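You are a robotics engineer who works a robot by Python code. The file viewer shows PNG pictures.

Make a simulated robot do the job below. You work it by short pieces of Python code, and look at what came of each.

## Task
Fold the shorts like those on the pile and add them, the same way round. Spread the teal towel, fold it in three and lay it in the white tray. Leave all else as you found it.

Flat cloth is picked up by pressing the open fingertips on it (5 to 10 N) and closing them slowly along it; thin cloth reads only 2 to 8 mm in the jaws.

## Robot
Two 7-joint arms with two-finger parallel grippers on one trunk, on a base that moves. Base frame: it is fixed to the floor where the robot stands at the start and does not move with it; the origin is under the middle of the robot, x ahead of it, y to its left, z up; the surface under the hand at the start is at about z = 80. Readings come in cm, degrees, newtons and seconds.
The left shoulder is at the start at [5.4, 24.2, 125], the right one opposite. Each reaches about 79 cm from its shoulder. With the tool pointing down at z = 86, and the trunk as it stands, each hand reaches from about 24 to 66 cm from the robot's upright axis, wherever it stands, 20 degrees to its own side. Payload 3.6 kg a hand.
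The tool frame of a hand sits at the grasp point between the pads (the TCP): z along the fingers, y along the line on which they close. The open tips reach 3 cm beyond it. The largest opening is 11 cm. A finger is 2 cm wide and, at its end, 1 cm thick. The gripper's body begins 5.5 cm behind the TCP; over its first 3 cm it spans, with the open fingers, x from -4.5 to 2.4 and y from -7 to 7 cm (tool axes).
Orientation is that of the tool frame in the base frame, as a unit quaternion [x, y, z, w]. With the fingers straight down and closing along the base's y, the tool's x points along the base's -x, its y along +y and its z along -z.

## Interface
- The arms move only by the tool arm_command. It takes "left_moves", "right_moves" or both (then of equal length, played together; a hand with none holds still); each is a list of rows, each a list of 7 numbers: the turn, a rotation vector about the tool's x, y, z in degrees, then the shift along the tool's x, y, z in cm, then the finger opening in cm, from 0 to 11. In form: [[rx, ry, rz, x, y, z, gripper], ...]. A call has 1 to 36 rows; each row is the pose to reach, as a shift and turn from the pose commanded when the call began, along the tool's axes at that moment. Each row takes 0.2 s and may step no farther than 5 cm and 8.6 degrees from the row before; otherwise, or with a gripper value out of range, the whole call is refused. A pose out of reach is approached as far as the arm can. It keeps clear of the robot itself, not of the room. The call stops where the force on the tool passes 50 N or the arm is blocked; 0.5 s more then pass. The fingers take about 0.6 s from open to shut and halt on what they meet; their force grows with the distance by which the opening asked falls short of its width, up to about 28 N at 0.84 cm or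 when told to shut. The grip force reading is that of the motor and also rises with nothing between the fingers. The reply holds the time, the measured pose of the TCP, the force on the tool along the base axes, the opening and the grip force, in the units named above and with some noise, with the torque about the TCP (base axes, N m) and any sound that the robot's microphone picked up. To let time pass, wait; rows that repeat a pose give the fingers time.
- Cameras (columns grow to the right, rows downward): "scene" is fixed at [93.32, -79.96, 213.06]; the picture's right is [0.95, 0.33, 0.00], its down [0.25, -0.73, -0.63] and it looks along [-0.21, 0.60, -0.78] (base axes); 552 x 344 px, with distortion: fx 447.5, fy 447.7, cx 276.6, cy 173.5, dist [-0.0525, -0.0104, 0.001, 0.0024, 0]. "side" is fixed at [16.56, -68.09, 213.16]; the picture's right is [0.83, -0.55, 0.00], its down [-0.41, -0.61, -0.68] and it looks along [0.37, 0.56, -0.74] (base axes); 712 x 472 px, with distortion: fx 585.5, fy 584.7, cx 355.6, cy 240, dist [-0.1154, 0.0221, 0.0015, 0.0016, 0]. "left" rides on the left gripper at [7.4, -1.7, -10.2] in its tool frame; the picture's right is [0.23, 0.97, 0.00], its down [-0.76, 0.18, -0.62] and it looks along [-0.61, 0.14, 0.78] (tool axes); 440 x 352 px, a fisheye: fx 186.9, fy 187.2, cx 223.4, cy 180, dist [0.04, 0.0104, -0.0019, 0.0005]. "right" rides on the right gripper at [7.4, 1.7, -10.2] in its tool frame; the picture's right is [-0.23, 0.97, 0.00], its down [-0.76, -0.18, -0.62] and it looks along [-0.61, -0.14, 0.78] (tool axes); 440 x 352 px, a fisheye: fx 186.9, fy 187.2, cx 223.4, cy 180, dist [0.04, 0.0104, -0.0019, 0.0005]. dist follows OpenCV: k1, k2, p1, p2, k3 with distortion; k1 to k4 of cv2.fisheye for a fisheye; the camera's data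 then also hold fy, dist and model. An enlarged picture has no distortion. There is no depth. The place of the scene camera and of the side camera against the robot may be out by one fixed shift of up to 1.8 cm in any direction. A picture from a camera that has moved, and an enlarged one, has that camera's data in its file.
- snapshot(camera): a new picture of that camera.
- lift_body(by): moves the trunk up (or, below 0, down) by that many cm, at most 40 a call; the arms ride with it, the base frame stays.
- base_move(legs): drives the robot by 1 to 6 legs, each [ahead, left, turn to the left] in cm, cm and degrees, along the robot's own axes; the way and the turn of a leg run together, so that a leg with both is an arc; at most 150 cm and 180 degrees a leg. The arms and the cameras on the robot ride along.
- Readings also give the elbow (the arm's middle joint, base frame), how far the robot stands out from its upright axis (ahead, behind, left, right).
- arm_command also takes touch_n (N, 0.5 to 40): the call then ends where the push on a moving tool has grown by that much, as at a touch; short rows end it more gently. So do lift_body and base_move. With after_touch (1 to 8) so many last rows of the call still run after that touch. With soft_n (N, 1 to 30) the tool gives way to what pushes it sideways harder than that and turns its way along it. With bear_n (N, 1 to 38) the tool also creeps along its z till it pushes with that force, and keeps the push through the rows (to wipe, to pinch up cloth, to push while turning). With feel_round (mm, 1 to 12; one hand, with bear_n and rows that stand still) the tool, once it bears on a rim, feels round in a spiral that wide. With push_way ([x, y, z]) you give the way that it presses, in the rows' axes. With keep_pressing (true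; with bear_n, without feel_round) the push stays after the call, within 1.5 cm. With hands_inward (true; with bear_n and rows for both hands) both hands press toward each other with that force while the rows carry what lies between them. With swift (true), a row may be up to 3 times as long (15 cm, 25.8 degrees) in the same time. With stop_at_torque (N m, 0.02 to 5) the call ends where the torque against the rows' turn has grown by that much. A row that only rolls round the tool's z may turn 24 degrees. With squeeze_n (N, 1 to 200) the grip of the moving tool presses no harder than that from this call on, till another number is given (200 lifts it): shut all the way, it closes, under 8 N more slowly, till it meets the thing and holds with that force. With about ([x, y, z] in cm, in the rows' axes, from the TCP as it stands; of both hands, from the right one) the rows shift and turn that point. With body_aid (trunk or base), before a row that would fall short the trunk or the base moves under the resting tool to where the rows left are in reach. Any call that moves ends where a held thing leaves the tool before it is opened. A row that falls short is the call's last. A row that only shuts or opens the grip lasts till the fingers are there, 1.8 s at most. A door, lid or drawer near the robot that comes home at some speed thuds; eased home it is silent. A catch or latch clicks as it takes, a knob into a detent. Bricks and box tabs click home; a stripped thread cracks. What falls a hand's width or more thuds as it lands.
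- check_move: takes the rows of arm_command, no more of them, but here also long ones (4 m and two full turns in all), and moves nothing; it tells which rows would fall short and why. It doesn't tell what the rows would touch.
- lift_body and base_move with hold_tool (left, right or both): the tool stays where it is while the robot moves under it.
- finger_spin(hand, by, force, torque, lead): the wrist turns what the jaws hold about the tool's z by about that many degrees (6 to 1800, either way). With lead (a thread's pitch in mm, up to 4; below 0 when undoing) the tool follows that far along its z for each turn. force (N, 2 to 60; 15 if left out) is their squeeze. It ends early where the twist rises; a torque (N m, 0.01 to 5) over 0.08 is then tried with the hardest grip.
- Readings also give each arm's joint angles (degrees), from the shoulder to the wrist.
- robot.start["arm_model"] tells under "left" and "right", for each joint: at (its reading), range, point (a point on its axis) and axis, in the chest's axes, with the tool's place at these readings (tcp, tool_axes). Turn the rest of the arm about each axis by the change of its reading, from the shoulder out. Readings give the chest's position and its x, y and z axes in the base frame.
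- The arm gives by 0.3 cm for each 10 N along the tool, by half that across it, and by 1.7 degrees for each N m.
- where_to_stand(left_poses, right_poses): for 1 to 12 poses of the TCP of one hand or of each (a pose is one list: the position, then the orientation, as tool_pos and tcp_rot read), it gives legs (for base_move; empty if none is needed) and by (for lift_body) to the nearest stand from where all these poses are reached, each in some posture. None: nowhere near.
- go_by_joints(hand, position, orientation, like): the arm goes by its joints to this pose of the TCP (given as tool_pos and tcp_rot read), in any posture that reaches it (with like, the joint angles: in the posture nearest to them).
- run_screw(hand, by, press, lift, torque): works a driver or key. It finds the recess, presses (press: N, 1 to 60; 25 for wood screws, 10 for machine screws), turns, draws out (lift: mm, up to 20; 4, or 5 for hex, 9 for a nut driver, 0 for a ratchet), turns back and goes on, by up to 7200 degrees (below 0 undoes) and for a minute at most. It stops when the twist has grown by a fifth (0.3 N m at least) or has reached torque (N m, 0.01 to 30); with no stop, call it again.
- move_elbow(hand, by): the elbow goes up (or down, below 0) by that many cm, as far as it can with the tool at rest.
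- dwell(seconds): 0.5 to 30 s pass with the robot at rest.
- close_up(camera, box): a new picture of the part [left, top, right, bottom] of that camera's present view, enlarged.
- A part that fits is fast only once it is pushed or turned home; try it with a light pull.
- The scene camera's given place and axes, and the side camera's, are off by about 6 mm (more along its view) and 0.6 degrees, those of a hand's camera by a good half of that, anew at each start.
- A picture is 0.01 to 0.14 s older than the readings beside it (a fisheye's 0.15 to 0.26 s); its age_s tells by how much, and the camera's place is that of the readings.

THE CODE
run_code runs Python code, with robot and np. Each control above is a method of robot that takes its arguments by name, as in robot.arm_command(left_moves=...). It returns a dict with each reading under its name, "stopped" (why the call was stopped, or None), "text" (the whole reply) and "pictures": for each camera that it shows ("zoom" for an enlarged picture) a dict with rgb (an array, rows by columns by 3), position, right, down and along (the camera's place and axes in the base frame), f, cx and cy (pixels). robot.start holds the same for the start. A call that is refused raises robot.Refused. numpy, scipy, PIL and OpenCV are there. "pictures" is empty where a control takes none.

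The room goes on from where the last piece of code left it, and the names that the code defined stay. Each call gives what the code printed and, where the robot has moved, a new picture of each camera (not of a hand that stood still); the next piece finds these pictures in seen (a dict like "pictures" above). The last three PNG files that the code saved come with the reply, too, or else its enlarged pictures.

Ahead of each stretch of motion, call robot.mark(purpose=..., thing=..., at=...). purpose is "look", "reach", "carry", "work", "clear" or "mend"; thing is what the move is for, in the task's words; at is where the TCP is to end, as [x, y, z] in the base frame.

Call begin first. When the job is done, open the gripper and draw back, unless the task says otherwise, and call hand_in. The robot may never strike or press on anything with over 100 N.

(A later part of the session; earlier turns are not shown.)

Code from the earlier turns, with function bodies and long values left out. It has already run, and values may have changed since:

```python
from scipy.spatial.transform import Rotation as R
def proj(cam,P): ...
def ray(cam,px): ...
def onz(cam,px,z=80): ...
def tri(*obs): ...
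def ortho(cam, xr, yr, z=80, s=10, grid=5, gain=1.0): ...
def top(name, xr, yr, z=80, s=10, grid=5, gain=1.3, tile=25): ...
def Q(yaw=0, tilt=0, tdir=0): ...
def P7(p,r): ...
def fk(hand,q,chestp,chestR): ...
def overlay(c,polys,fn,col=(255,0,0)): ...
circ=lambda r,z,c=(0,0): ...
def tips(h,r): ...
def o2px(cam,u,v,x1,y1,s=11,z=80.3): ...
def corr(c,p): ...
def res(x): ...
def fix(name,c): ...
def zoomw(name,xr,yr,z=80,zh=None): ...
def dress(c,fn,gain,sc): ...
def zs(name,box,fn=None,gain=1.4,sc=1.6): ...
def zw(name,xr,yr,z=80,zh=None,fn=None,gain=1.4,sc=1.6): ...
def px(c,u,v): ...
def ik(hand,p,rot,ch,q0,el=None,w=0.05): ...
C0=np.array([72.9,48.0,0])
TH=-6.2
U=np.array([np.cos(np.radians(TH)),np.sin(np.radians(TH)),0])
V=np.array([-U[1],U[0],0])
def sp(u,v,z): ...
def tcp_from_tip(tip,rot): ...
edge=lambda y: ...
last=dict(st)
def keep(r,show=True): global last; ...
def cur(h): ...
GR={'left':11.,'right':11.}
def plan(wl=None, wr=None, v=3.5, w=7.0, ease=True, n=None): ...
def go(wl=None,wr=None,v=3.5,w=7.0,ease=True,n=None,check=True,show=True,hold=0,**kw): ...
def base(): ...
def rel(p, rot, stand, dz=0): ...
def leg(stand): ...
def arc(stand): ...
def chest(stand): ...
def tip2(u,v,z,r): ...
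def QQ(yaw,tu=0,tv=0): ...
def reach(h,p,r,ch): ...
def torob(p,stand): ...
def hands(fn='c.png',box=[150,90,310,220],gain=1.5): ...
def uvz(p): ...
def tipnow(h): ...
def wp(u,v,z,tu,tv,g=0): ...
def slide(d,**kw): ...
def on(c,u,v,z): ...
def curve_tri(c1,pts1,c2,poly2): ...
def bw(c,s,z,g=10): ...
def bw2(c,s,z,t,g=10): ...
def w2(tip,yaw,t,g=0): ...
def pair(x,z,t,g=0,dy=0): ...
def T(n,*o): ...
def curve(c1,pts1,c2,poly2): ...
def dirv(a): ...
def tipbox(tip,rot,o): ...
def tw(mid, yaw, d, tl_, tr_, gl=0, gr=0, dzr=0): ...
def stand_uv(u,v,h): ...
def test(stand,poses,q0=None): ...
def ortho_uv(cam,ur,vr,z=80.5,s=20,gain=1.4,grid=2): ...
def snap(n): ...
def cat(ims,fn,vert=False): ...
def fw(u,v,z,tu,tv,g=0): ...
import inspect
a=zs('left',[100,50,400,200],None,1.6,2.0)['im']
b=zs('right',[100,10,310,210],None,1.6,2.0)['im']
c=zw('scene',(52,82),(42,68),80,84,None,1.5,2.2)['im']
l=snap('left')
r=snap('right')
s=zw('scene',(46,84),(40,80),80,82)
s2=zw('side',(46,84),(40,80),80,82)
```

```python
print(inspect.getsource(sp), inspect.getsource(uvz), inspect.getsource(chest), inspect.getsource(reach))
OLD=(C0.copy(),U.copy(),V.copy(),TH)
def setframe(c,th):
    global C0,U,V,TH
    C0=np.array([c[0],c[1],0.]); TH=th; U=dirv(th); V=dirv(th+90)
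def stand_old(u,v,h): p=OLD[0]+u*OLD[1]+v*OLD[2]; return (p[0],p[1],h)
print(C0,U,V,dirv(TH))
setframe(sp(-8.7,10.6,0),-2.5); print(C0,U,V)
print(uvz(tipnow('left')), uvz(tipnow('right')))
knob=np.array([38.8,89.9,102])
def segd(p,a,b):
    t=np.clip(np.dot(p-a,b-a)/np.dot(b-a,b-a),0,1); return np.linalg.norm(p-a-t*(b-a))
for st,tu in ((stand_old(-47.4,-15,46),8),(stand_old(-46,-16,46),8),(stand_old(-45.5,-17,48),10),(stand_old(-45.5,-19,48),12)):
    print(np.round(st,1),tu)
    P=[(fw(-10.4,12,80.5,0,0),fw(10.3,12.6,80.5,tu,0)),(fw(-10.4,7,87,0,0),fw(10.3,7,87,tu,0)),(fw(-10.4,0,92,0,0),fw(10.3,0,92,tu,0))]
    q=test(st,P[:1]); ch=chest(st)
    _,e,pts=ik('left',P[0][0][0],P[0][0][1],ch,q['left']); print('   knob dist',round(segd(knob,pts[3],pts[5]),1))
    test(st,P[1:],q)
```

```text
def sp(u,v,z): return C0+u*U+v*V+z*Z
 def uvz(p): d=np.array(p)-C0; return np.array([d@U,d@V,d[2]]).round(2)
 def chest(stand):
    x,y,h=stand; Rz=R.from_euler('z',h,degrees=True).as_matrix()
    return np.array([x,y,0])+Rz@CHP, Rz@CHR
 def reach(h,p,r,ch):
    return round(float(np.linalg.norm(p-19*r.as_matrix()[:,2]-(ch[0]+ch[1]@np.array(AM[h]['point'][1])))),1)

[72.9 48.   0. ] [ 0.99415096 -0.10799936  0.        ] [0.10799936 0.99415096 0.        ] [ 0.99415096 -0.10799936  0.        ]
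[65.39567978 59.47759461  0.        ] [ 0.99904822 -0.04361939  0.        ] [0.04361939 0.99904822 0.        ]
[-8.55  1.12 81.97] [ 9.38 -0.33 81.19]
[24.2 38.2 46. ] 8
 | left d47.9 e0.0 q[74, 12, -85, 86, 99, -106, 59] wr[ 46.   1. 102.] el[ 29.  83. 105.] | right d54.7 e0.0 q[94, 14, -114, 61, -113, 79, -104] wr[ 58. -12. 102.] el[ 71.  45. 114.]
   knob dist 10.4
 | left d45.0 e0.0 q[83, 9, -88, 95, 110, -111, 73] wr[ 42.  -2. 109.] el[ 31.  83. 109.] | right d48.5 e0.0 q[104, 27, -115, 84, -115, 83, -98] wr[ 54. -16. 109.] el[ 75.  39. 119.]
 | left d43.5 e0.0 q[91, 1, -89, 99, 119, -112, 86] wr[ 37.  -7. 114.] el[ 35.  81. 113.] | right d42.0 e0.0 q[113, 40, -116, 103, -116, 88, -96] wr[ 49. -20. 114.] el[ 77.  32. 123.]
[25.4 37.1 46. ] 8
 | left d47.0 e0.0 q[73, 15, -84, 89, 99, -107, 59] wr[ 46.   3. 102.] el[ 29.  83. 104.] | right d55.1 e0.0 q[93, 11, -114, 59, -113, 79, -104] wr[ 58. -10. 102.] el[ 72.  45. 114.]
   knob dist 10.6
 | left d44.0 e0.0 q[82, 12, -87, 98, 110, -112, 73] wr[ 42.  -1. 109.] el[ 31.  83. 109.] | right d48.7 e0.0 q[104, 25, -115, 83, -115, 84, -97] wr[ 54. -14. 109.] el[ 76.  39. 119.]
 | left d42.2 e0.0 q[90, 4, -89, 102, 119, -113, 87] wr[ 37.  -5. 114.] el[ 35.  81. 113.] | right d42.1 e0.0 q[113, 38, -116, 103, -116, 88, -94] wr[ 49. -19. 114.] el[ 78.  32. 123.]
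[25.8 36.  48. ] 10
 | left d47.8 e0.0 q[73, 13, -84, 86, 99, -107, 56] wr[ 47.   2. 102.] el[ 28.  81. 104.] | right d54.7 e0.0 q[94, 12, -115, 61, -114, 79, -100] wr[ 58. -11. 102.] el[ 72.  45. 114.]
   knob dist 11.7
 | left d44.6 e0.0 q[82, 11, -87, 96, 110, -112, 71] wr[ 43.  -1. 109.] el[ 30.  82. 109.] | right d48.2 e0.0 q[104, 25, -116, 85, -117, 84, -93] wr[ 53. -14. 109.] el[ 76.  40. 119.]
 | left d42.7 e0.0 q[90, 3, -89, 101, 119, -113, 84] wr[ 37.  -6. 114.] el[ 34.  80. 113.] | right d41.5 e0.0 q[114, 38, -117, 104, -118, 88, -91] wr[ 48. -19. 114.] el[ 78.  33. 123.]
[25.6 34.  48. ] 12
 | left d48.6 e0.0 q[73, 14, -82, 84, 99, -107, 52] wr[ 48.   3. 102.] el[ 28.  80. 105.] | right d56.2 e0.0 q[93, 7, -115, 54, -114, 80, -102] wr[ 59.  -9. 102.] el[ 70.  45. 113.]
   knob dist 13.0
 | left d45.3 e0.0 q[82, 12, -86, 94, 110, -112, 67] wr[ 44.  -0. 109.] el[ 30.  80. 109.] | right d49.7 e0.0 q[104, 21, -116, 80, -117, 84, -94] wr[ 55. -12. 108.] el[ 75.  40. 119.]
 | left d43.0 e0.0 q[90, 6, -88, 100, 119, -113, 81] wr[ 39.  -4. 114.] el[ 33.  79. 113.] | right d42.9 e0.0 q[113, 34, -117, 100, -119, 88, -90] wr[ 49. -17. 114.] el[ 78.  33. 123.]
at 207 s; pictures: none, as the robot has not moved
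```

```python
def rel(wp,st):
    b=base(); Rz=R.from_euler('z',b[2]-st[2],degrees=True)
    return (np.array([b[0],b[1],0])+Rz.apply(wp[0]-np.array([st[0],st[1],0])),Rz*wp[1],wp[2])
st=(25.8,36.0,48)
gl=fw(-10.4,11.9,83.2,0,0,4); gr=fw(10.3,12.5,83.2,10,0,4)
robot.mark(purpose="reach",thing="teal towel",at=[float(x) for x in fw(10.3,12.5,80.6,10,0,4)[0]])
l1=fw(-8.7,1.1,82.9,0,6,7.5); r1=fw(9.4,-0.2,82.3,7,0,7.5)
if go([l1,rel(gl,st)],[r1,rel(gr,st)],v=1.5,w=5,show=False):
    keep(robot.base_move(legs=[arc(st)]))
print(uvz(tipnow('left')), uvz(tipnow('right')))
l=snap('left'); r=snap('right')
cat([ortho_uv(l,(-18,18),(-19,21),80.6,22),ortho_uv(r,(-18,18),(-19,21),80.6,22)],'a.png')
s=zw('scene',(46,84),(40,80),80,82); s2=zw('side',(46,84),(40,80),80,82)
cat([ortho_uv(s,(-18,18),(-19,21),80.7,22),ortho_uv(s2,(-18,18),(-19,21),80.7,22)],'b.png')
```

```text
t 211.2 stopped: None base [25.61, 36.16, 47.9] chest [29.59, 40.24, 117.91]
  left [55.66, 71.89, 86.19] F [-1.5, -0.7, 1.4] open 4.01 gf 0.1 elb [28.59, 82.41, 106.01] q [76.2, 14.2, -83.6, 90.3, 103.4, -110.3, 60.3]
  right [75.85, 71.59, 86.14] F [-0.7, -0.6, 0.3] open 4.05 gf 0.1 elb [73.3, 44.91, 115.79] q [97.8, 14.2, -114.8, 65.9, -114.1, 81.5, -99.0]
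[-10.26  11.99  83.19] [10.43 12.56 83.18]
at 211 s; pictures: scene, right, left, side, a.png, b.png
```

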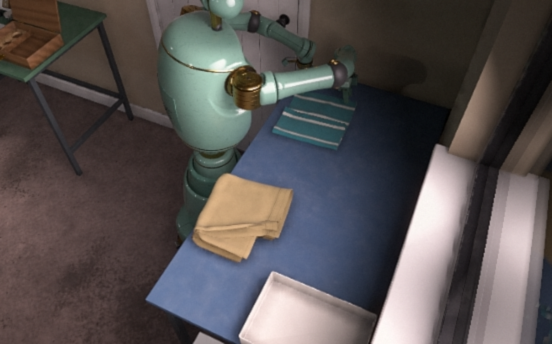

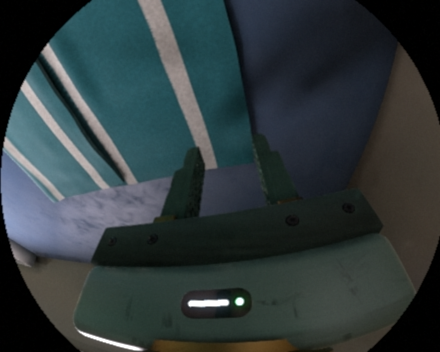

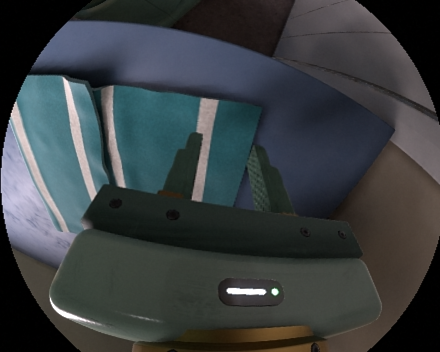

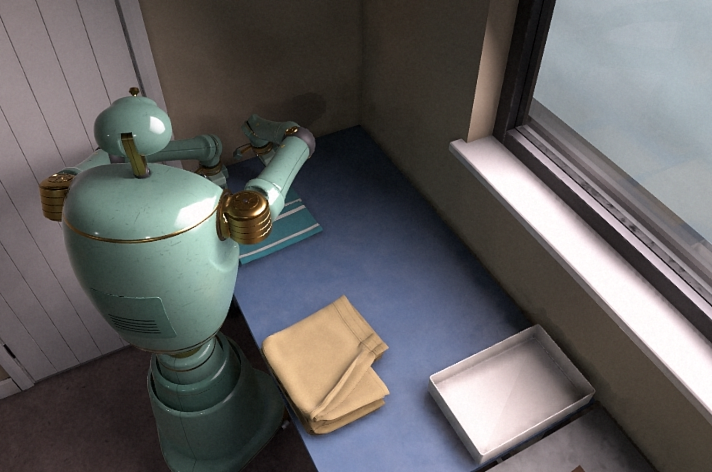

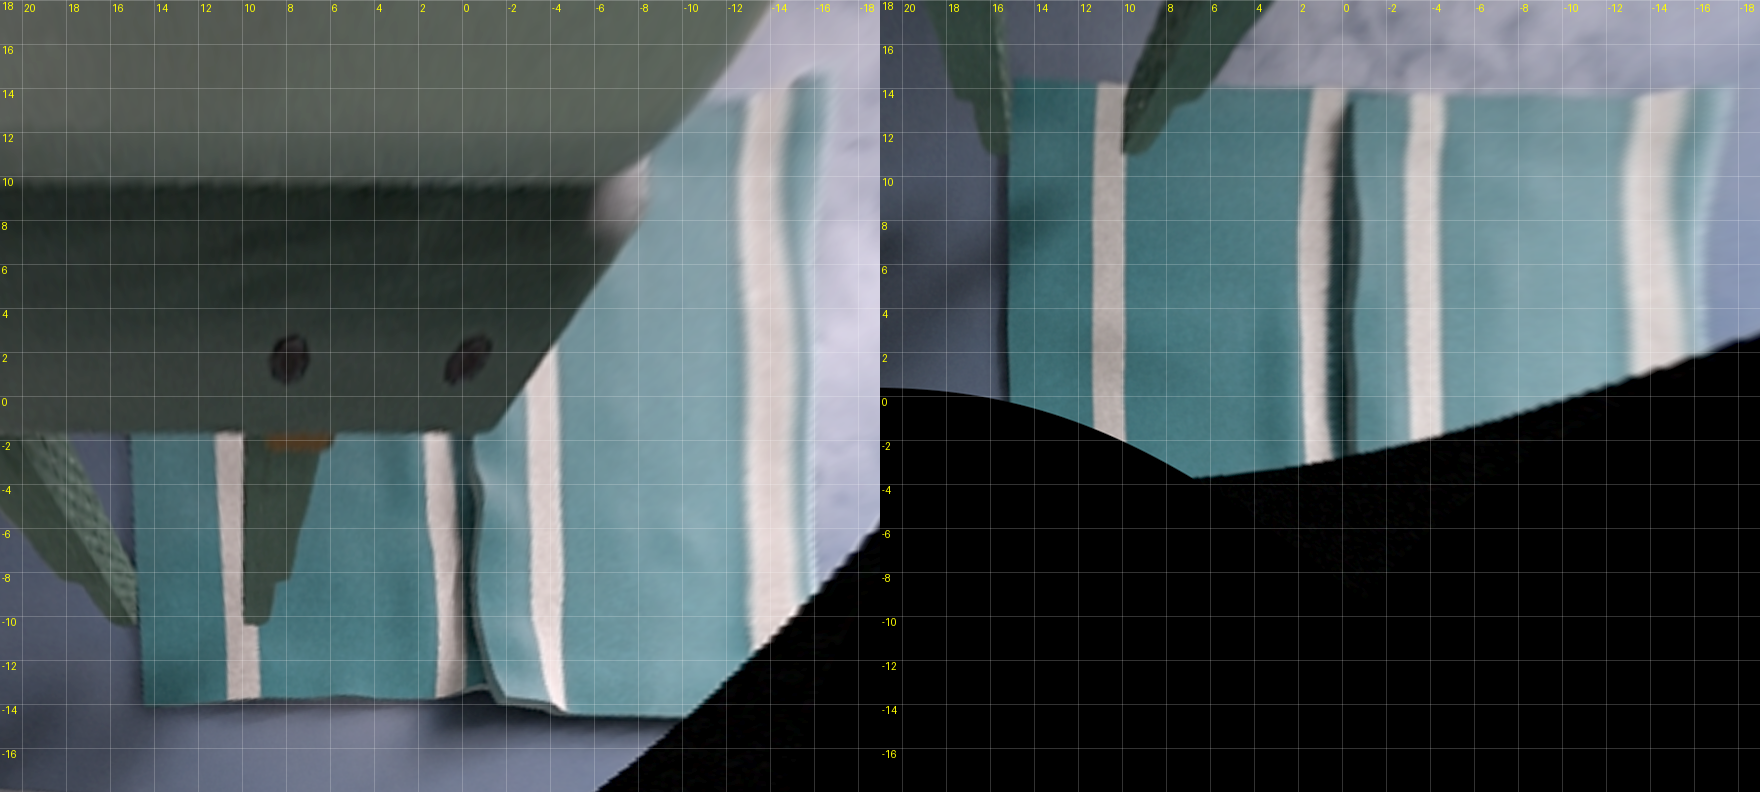

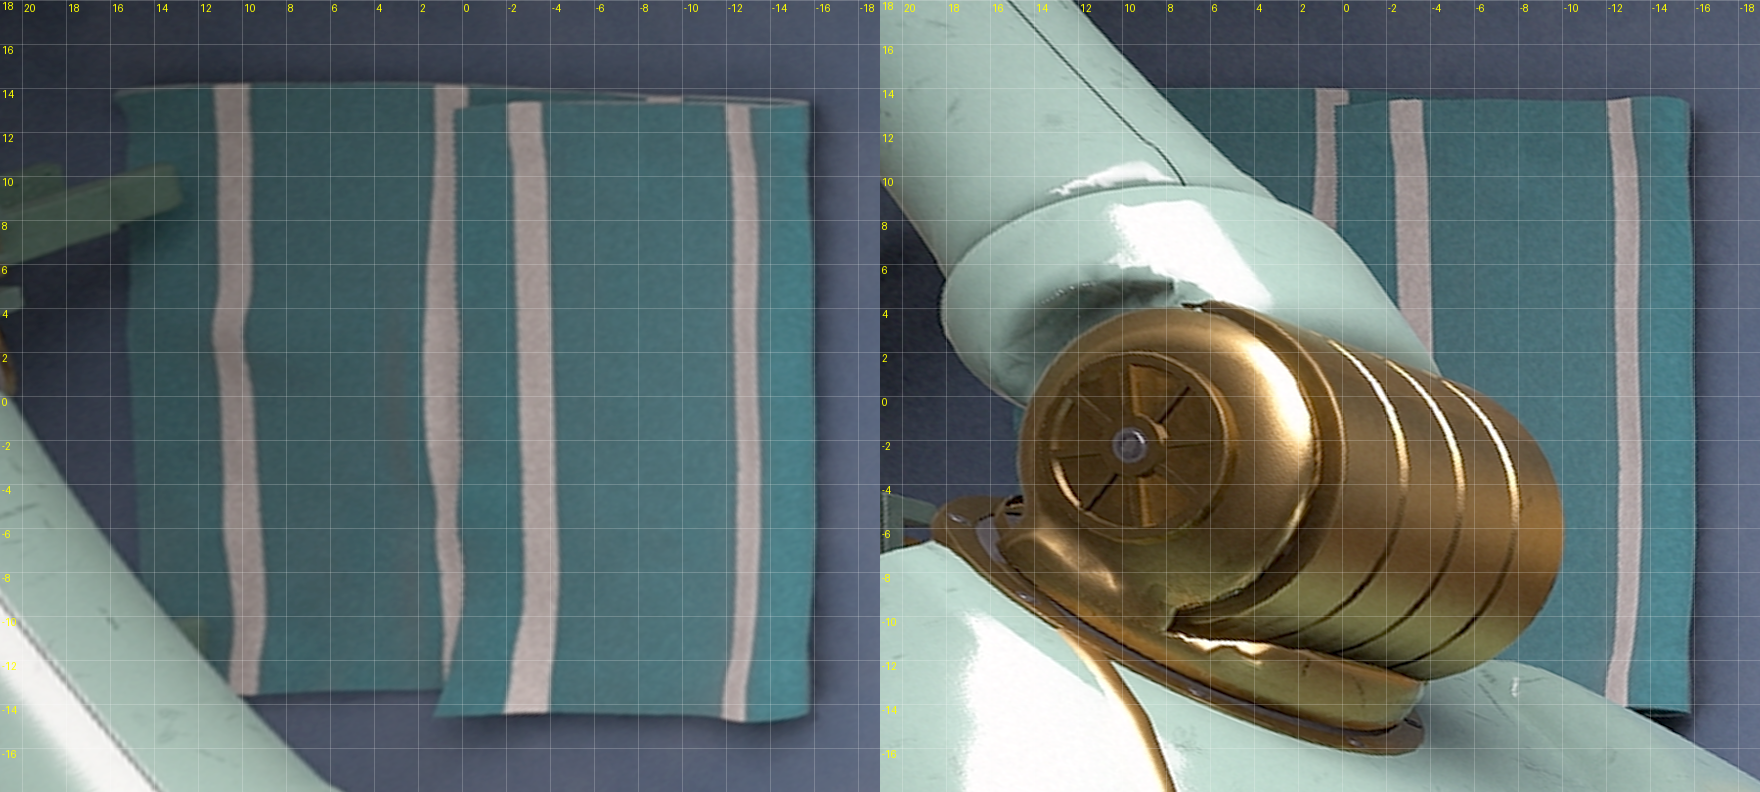

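```python
go([fw(-10.4,11.9,80.8,0,0,4)],[fw(10.4,12.35,80.9,10,0,4)],v=1.0,show=False)
r=keep(robot.arm_command(left_moves=[[0,0,0,0,0,0,4]]*5,right_moves=[[0,0,0,0,0,0,4]]*5,bear_n=8))
print(uvz(tipnow('left')), uvz(tipnow('right')))
hands('b.png',[150,90,310,220],1.7)
```

```text
t 214.2 stopped: None base [25.6, 36.15, 47.9] chest [29.45, 40.21, 117.95]
  left [55.52, 71.9, 83.5] F [-1.6, -0.4, 6.6] open 4.01 gf 0.0 elb [28.39, 81.7, 104.52] q [73.1, 13.6, -84.0, 87.6, 99.5, -107.7, 57.1]
  right [75.87, 71.39, 83.42] F [-1.2, 0.8, 7.1] open 4.05 gf 0.1 elb [72.91, 45.11, 113.99] q [94.4, 13.4, -115.0, 63.3, -114.7, 78.7, -98.5]
   ["left joints allow a turn about the tool's z of: [230.0, -120.0]", "right joints allow a turn about the tool's z of: [290.0, -70.0]"]
[-10.42  11.98  80.5 ] [10.46 12.37 80.46]
at 214 s; pictures: scene, right, left, side, b.png
```

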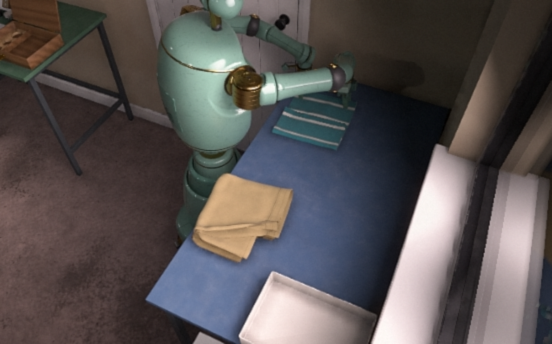

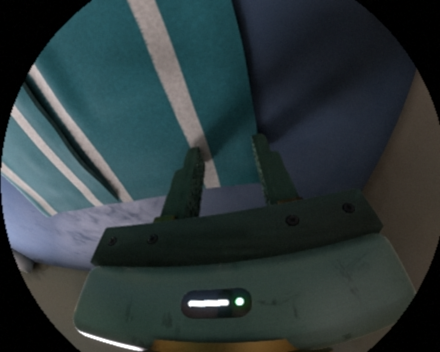

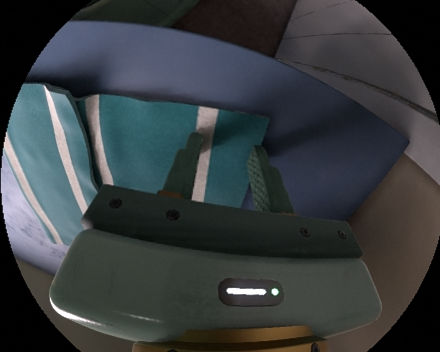

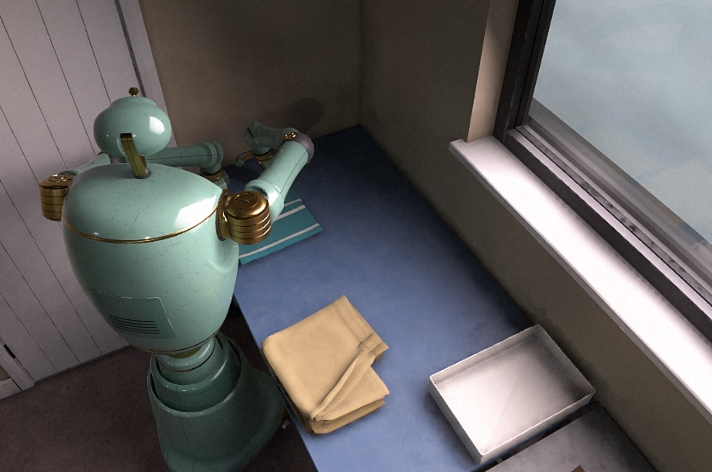

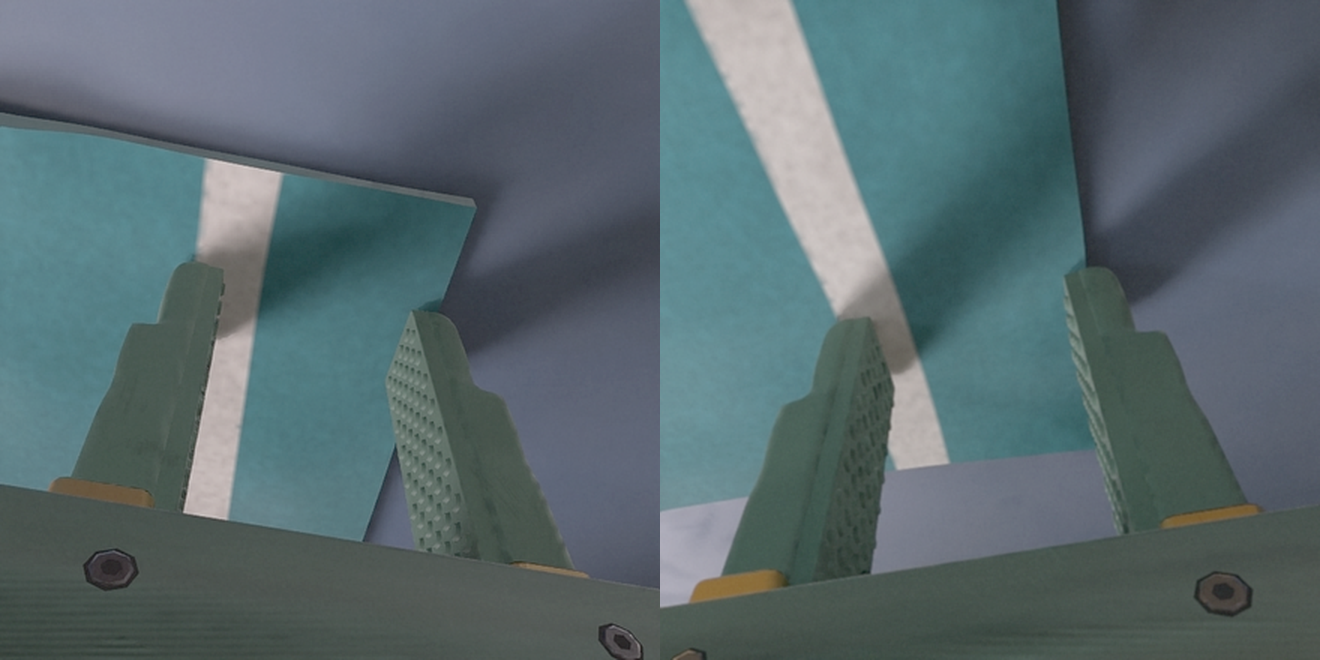

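```python
N=8
def closerows(g0,g1,sh,N=8,hold=2):
    rows=[[0,0,0,0,sh*(i+1)/N,0,g0+(g1-g0)*(i+1)/N] for i in range(N)]
    return rows+[rows[-1]]*hold
r=keep(robot.arm_command(left_moves=closerows(4,0.3,-0.9),right_moves=closerows(4,0.3,-1.5),bear_n=7))
GR['left']=GR['right']=0.3
print(uvz(tipnow('left')), uvz(tipnow('right')))
hands('b.png',[120,60,310,220],1.7)
s=zw('scene',(46,84),(40,80),80,82)
ortho_uv(s,(-18,18),(-19,21),80.7,22).save('a.png')
```

```text
t 216.7 stopped: None base [25.61, 36.15, 47.9] chest [29.49, 40.24, 117.93]
  left [55.46, 71.1, 83.51] F [-0.8, 1.3, 6.8] open 0.54 gf 7.2 elb [28.52, 81.6, 104.4] q [73.1, 13.3, -84.5, 88.9, 99.0, -107.6, 58.7]
  right [75.86, 69.96, 83.39] F [-2.2, 0.4, 7.6] open 0.51 gf 6.5 elb [73.9, 43.9, 114.39] q [95.2, 16.2, -115.6, 68.3, -115.8, 78.4, -96.3]
   ["left joints allow a turn about the tool's z of: [230.0, -110.0]", "right joints allow a turn about the tool's z of: [290.0, -80.0]"]
[-10.42  11.2   80.51] [10.51 10.93 80.43]
at 217 s; pictures: scene, right, left, side, b.png, a.png
```

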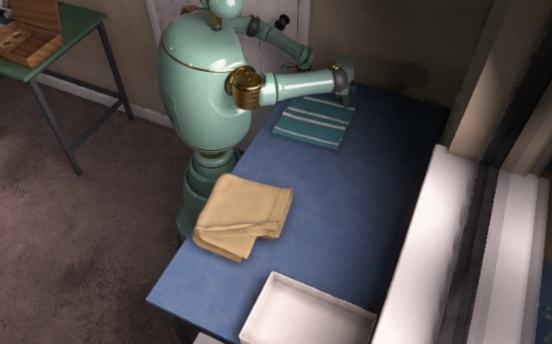

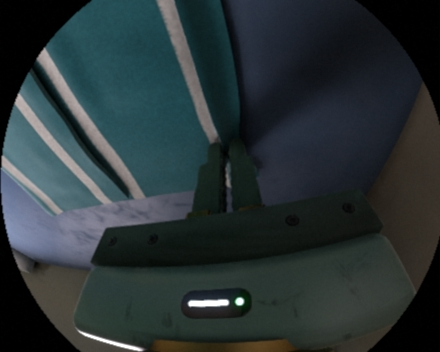

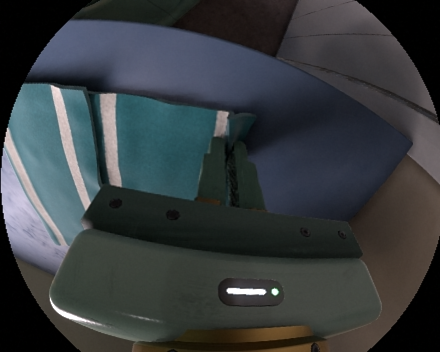

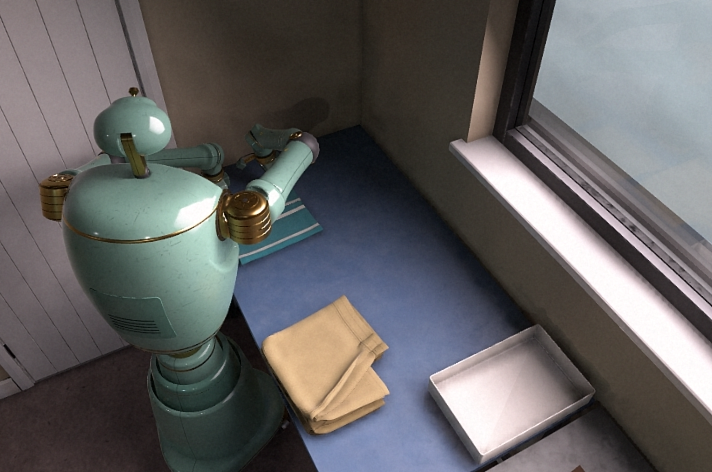

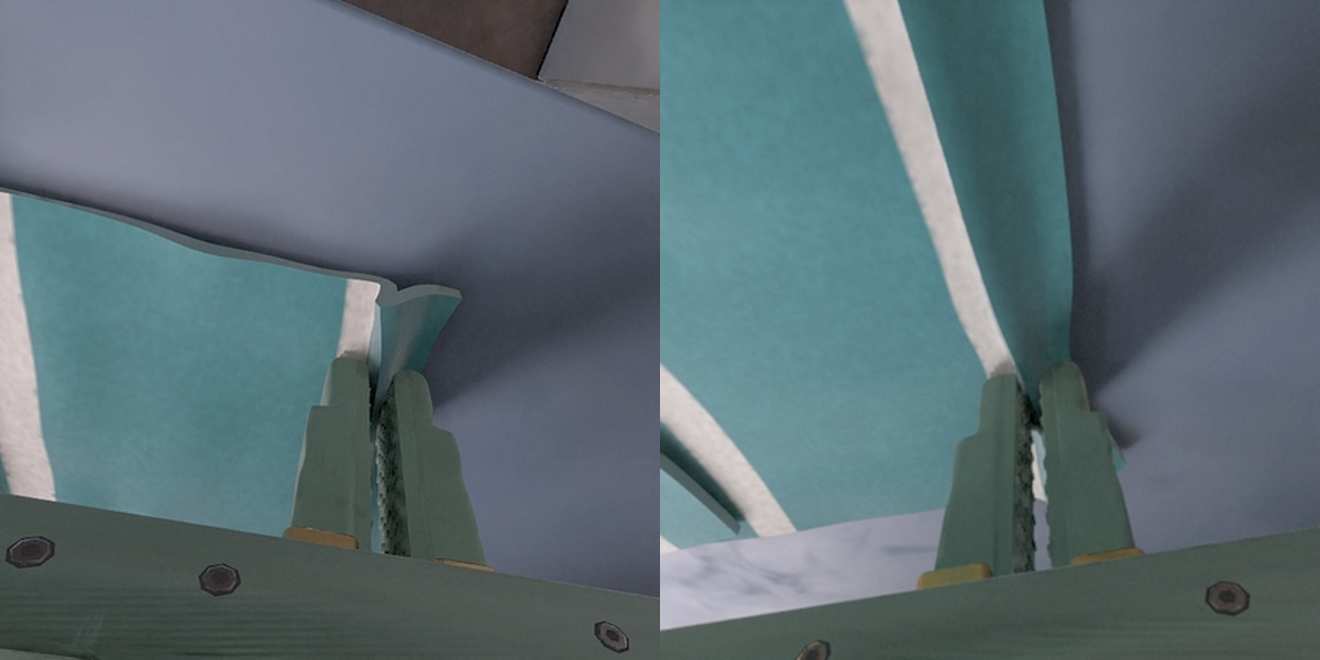

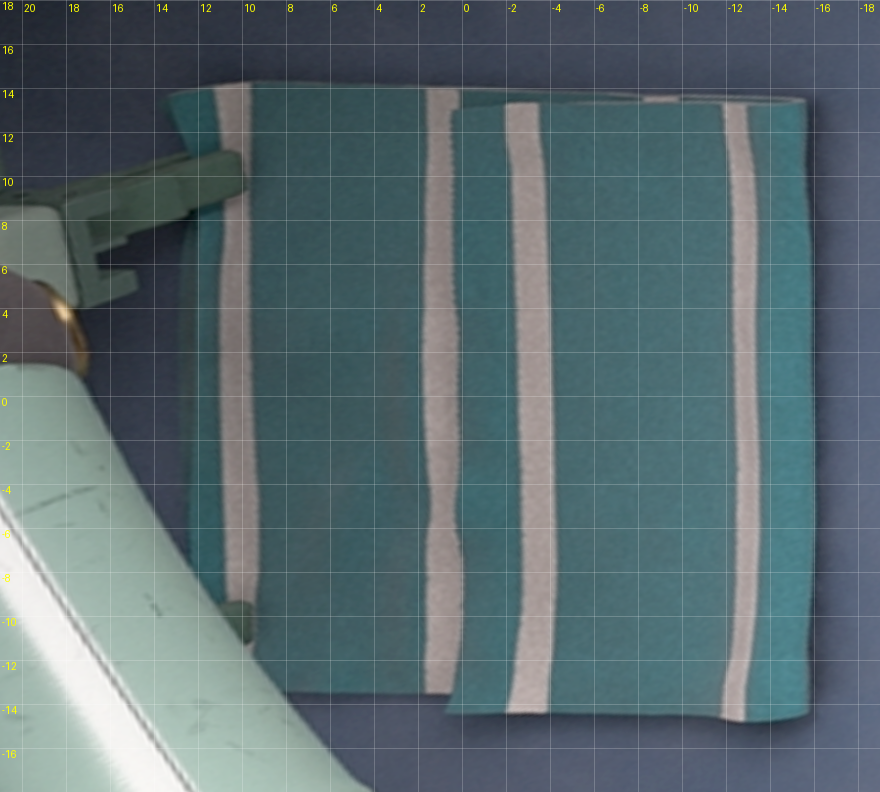

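```python
path=[(10.2,82.0),(7.2,85.2),(3.2,87.2),(-0.8,87.4),(-4.0,85.6),(-6.4,83.6),(-7.3,82.7)]
def f2(dv=0):
    wl=[fw(-10.42-0.4*(11-v)/18,v+0.1+dv,z,0,0,0.3) for v,z in path]
    wr=[fw(10.5-0.4*(11-v)/18,v-0.1+dv,z,10,0,0.3) for v,z in path]
    return wl,wr
wl,wr=f2()
print(robot.check_move(**plan(wl,wr,1.6,6))['text'])
test(tuple(base()),list(zip(wl,wr)));
print(last['stands out from its axis'] if 'stands out from its axis' in last else [ (k,v) for k,v in last.items() if 'stand' in k])
```

```text
every row is in reach
 | left d46.9 e0.0 q[75, 12, -85, 89, 102, -109, 61] wr[ 45.   1. 104.] el[ 29.  81. 105.] | right d52.2 e0.0 q[97, 18, -116, 71, -116, 79, -96] wr[ 56. -13. 104.] el[ 74.  43. 116.]
 | left d45.1 e0.0 q[78, 10, -85, 94, 107, -113, 69] wr[ 43.  -1. 107.] el[ 30.  81. 107.] | right d48.8 e0.0 q[102, 25, -116, 83, -117, 82, -93] wr[ 54. -14. 107.] el[ 76.  40. 118.]
 | left d43.8 e0.0 q[80, 7, -86, 98, 110, -115, 78] wr[ 40.  -4. 109.] el[ 32.  80. 108.] | right d44.9 e0.0 q[106, 32, -117, 95, -119, 83, -90] wr[ 50. -17. 109.] el[ 77.  36. 120.]
 | left d43.2 e0.0 q[81, 3, -88, 100, 111, -115, 84] wr[ 37.  -6. 109.] el[ 34.  79. 108.] | right d41.5 e0.0 q[108, 39, -118, 104, -122, 84, -87] wr[ 47. -19. 109.] el[ 79.  33. 121.]
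 | left d43.3 e0.0 q[79, -1, -91, 99, 108, -114, 87] wr[ 34.  -8. 108.] el[ 35.  77. 107.] | right d39.3 e0.0 q[107, 44, -120, 110, -126, 82, -84] wr[ 45. -21. 107.] el[ 79.  30. 120.]
 | left d43.9 e0.0 q[76, -4, -93, 98, 104, -112, 88] wr[ 32. -10. 106.] el[ 35.  75. 106.] | right d38.0 e0.0 q[107, 46, -125, 113, -128, 78, -80] wr[ 43. -23. 105.] el[ 79.  29. 119.]
 | left d44.2 e0.0 q[75, -5, -93, 97, 103, -112, 89] wr[ 32. -10. 105.] el[ 35.  75. 105.] | right d37.7 e0.0 q[106, 47, -126, 114, -130, 77, -79] wr[ 42. -23. 104.] el[ 79.  28. 119.]
[('stands out', [64.0, 31.0, 34.0, 38.0])]
at 217 s; pictures: scene, side
```

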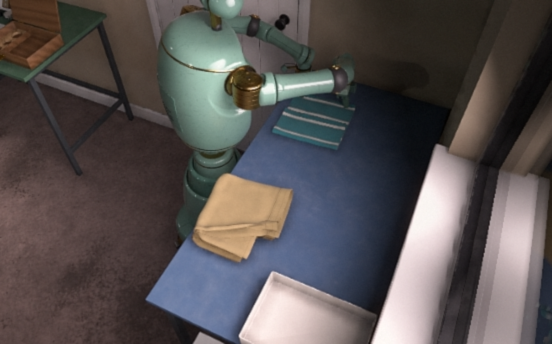

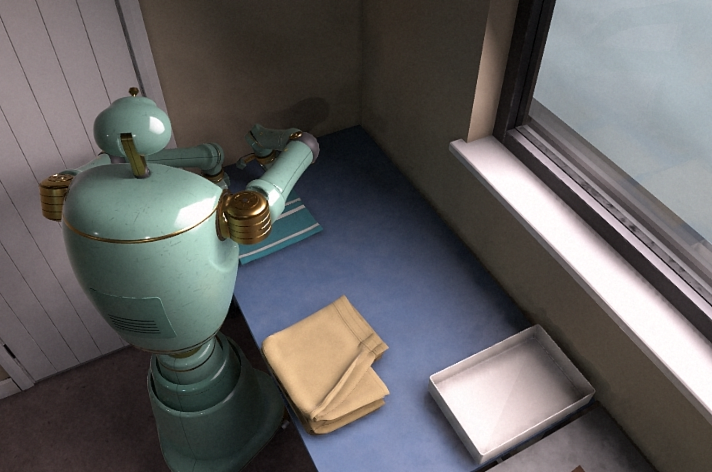

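```python
robot.mark(purpose="work",thing="teal towel",at=[float(x) for x in wr[-1][0]])
go(wl,wr,v=1.6,w=6)
print(uvz(tipnow('left')), uvz(tipnow('right')))
a=zs('left',[110,60,360,200],None,1.6,2.0)['im']; b=zs('right',[100,30,360,220],None,1.6,2.0)['im']
cat([a,b],'b.png')
l=snap('left'); r=snap('right'); s=zw('scene',(46,84),(40,80),80,82)
cat([ortho_uv(l,(-18,18),(-19,7),81.2,22),ortho_uv(r,(-18,18),(-19,7),81.2,22),ortho_uv(s,(-18,18),(-19,7),81.2,22)],'a.png')
```

```text
t 220.9 stopped: None base [25.61, 36.15, 47.9] chest [29.54, 40.23, 117.96]
  left [54.38, 52.66, 85.56] F [-0.3, -0.1, 1.6] open 0.54 gf 6.8 elb [36.18, 75.2, 105.8] q [76.6, -5.0, -95.4, 97.9, 103.2, -109.2, 88.9]
  right [74.62, 51.58, 85.31] F [-1.5, -0.3, 0.8] open 0.51 gf 6.1 elb [79.91, 28.1, 118.51] q [104.9, 47.3, -124.7, 115.2, -131.8, 78.3, -78.4]
   ["left joints allow a turn about the tool's z of: [270.0, -90.0]", "right joints allow a turn about the tool's z of: [280.0, -100.0]"]
[-10.73  -7.31  82.56] [10.1  -7.48 82.36]
at 221 s; pictures: scene, right, left, side, b.png, a.png
```

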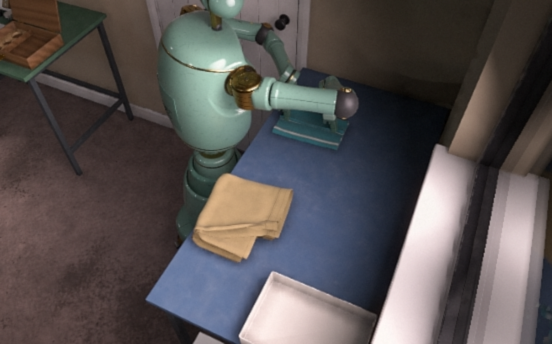

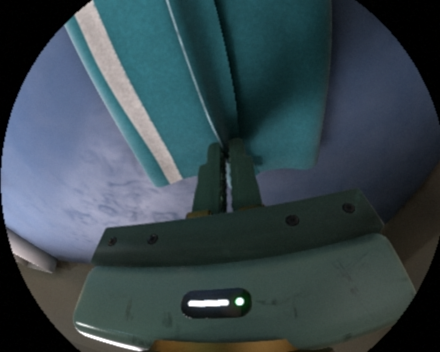

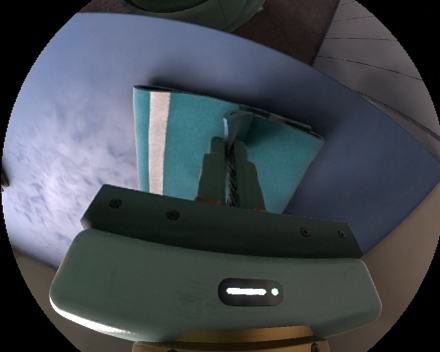

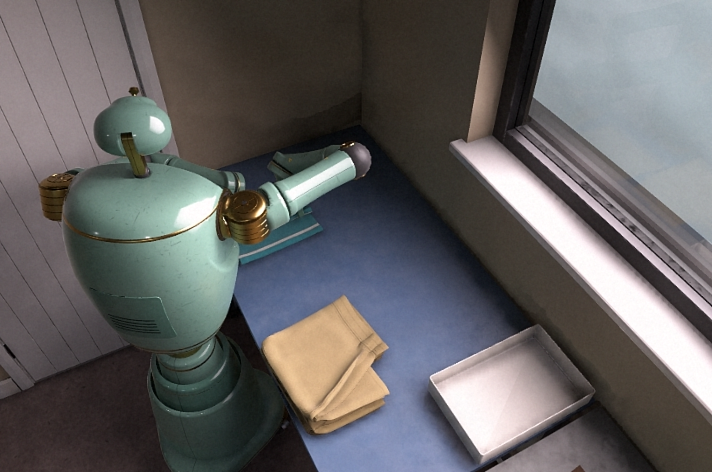

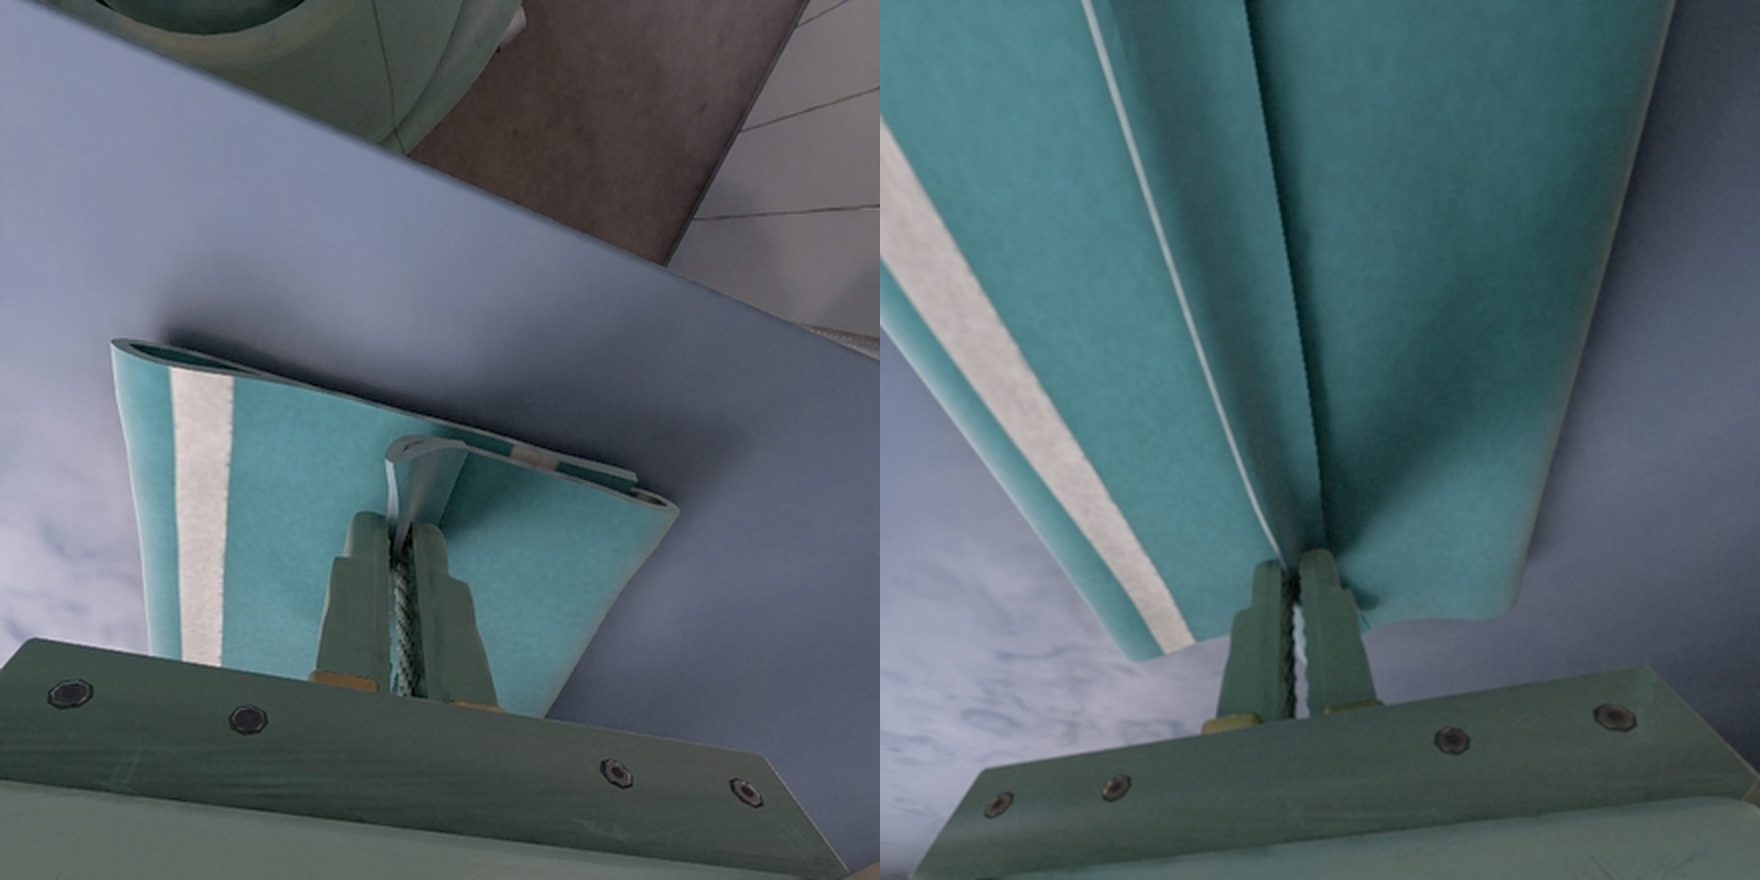

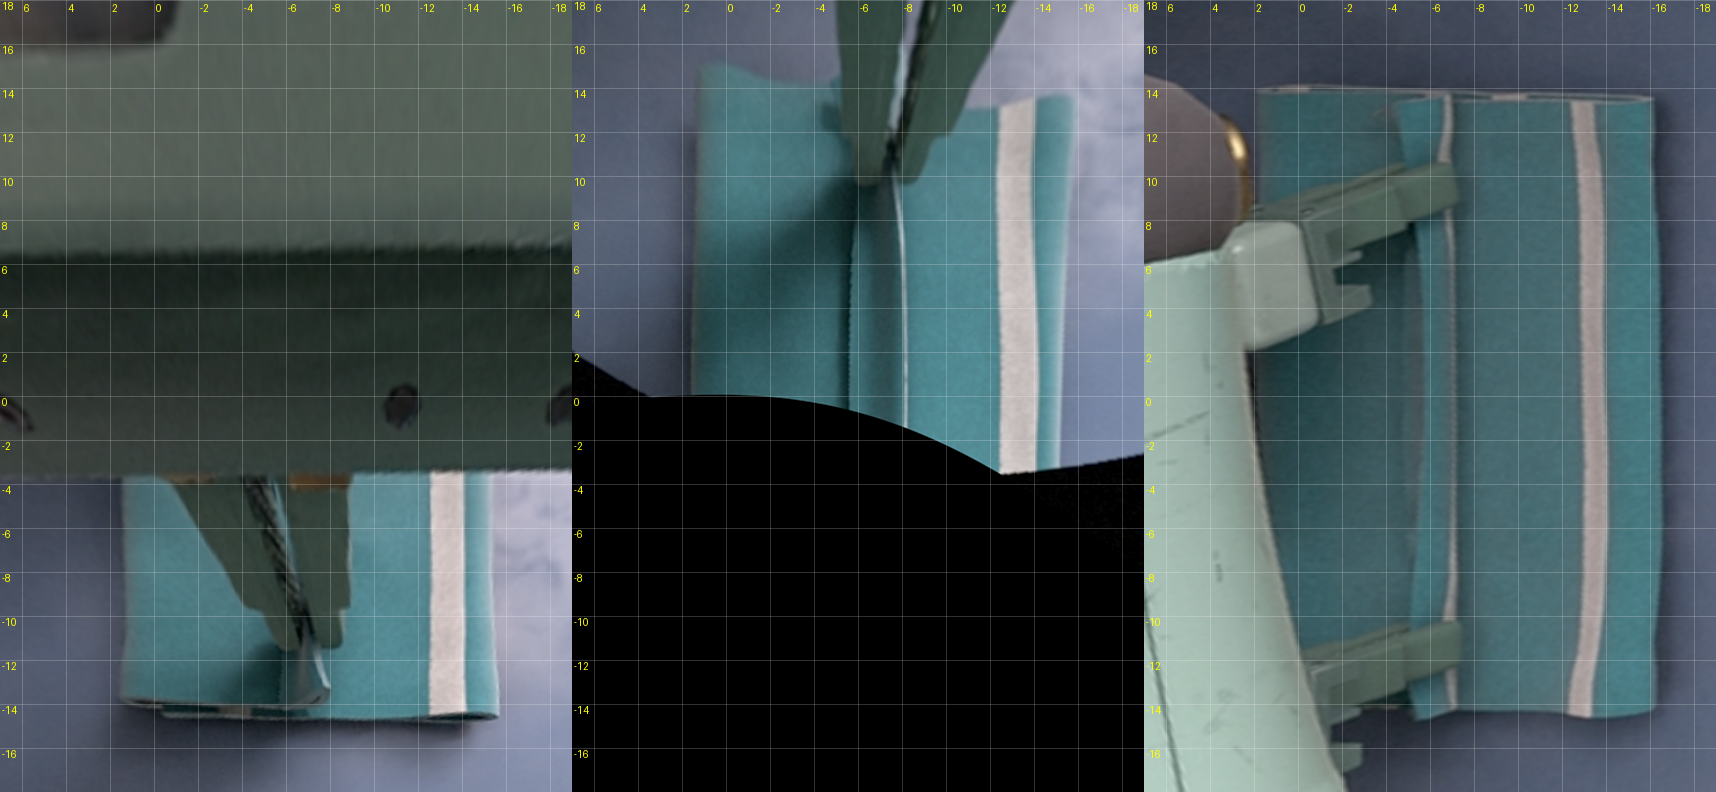

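```python
wl=[fw(-10.8,-9.3,82.6,0,0,0.3),fw(-10.8,-9.35,82.6,0,0,0.3)]
wr=[fw(10.0,-9.3,82.6,10,0,0.3),fw(10.0,-9.35,82.6,10,0,0.3)]
m=plan(wl,wr,0.8,6)
for k in m: m[k]+= [m[k][-1][:6]+[g] for g in (1.6,3.2,4.8,6.0)]
print(robot.check_move(**m)['text'])
keep(robot.arm_command(**m)); GR['left']=GR['right']=6.0
print(uvz(tipnow('left')), uvz(tipnow('right')))
a=zs('left',[110,60,360,200],None,1.6,2.0)['im']; b=zs('right',[100,30,360,220],None,1.6,2.0)['im']
cat([a,b],'b.png')
l=snap('left'); r=snap('right'); s=zw('scene',(46,84),(40,80),80,82)
cat([ortho_uv(l,(-18,18),(-19,7),81.2,22),ortho_uv(r,(-18,18),(-19,7),81.2,22),ortho_uv(s,(-18,18),(-19,7),81.2,22)],'a.png')
```

```text
every row is in reach
t 227.8 stopped: None base [25.61, 36.15, 47.9] chest [29.58, 40.26, 117.91]
  left [54.11, 50.62, 85.61] F [-1.9, -0.4, 1.4] open 6.05 gf 0.1 elb [36.9, 74.01, 105.41] q [75.8, -7.5, -95.9, 98.3, 102.7, -110.2, 92.2]
  right [74.47, 49.73, 85.53] F [-0.6, -0.4, 0.6] open 5.98 gf 0.1 elb [80.1, 26.2, 118.6] q [106.0, 50.8, -125.7, 118.5, -132.6, 78.6, -78.8]
   ["left joints allow a turn about the tool's z of: [280.0, -80.0]", "right joints allow a turn about the tool's z of: [280.0, -100.0]"]
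[-10.88  -9.35  82.61] [ 9.99 -9.34 82.57]
at 228 s; pictures: scene, right, left, side, b.png, a.png
```

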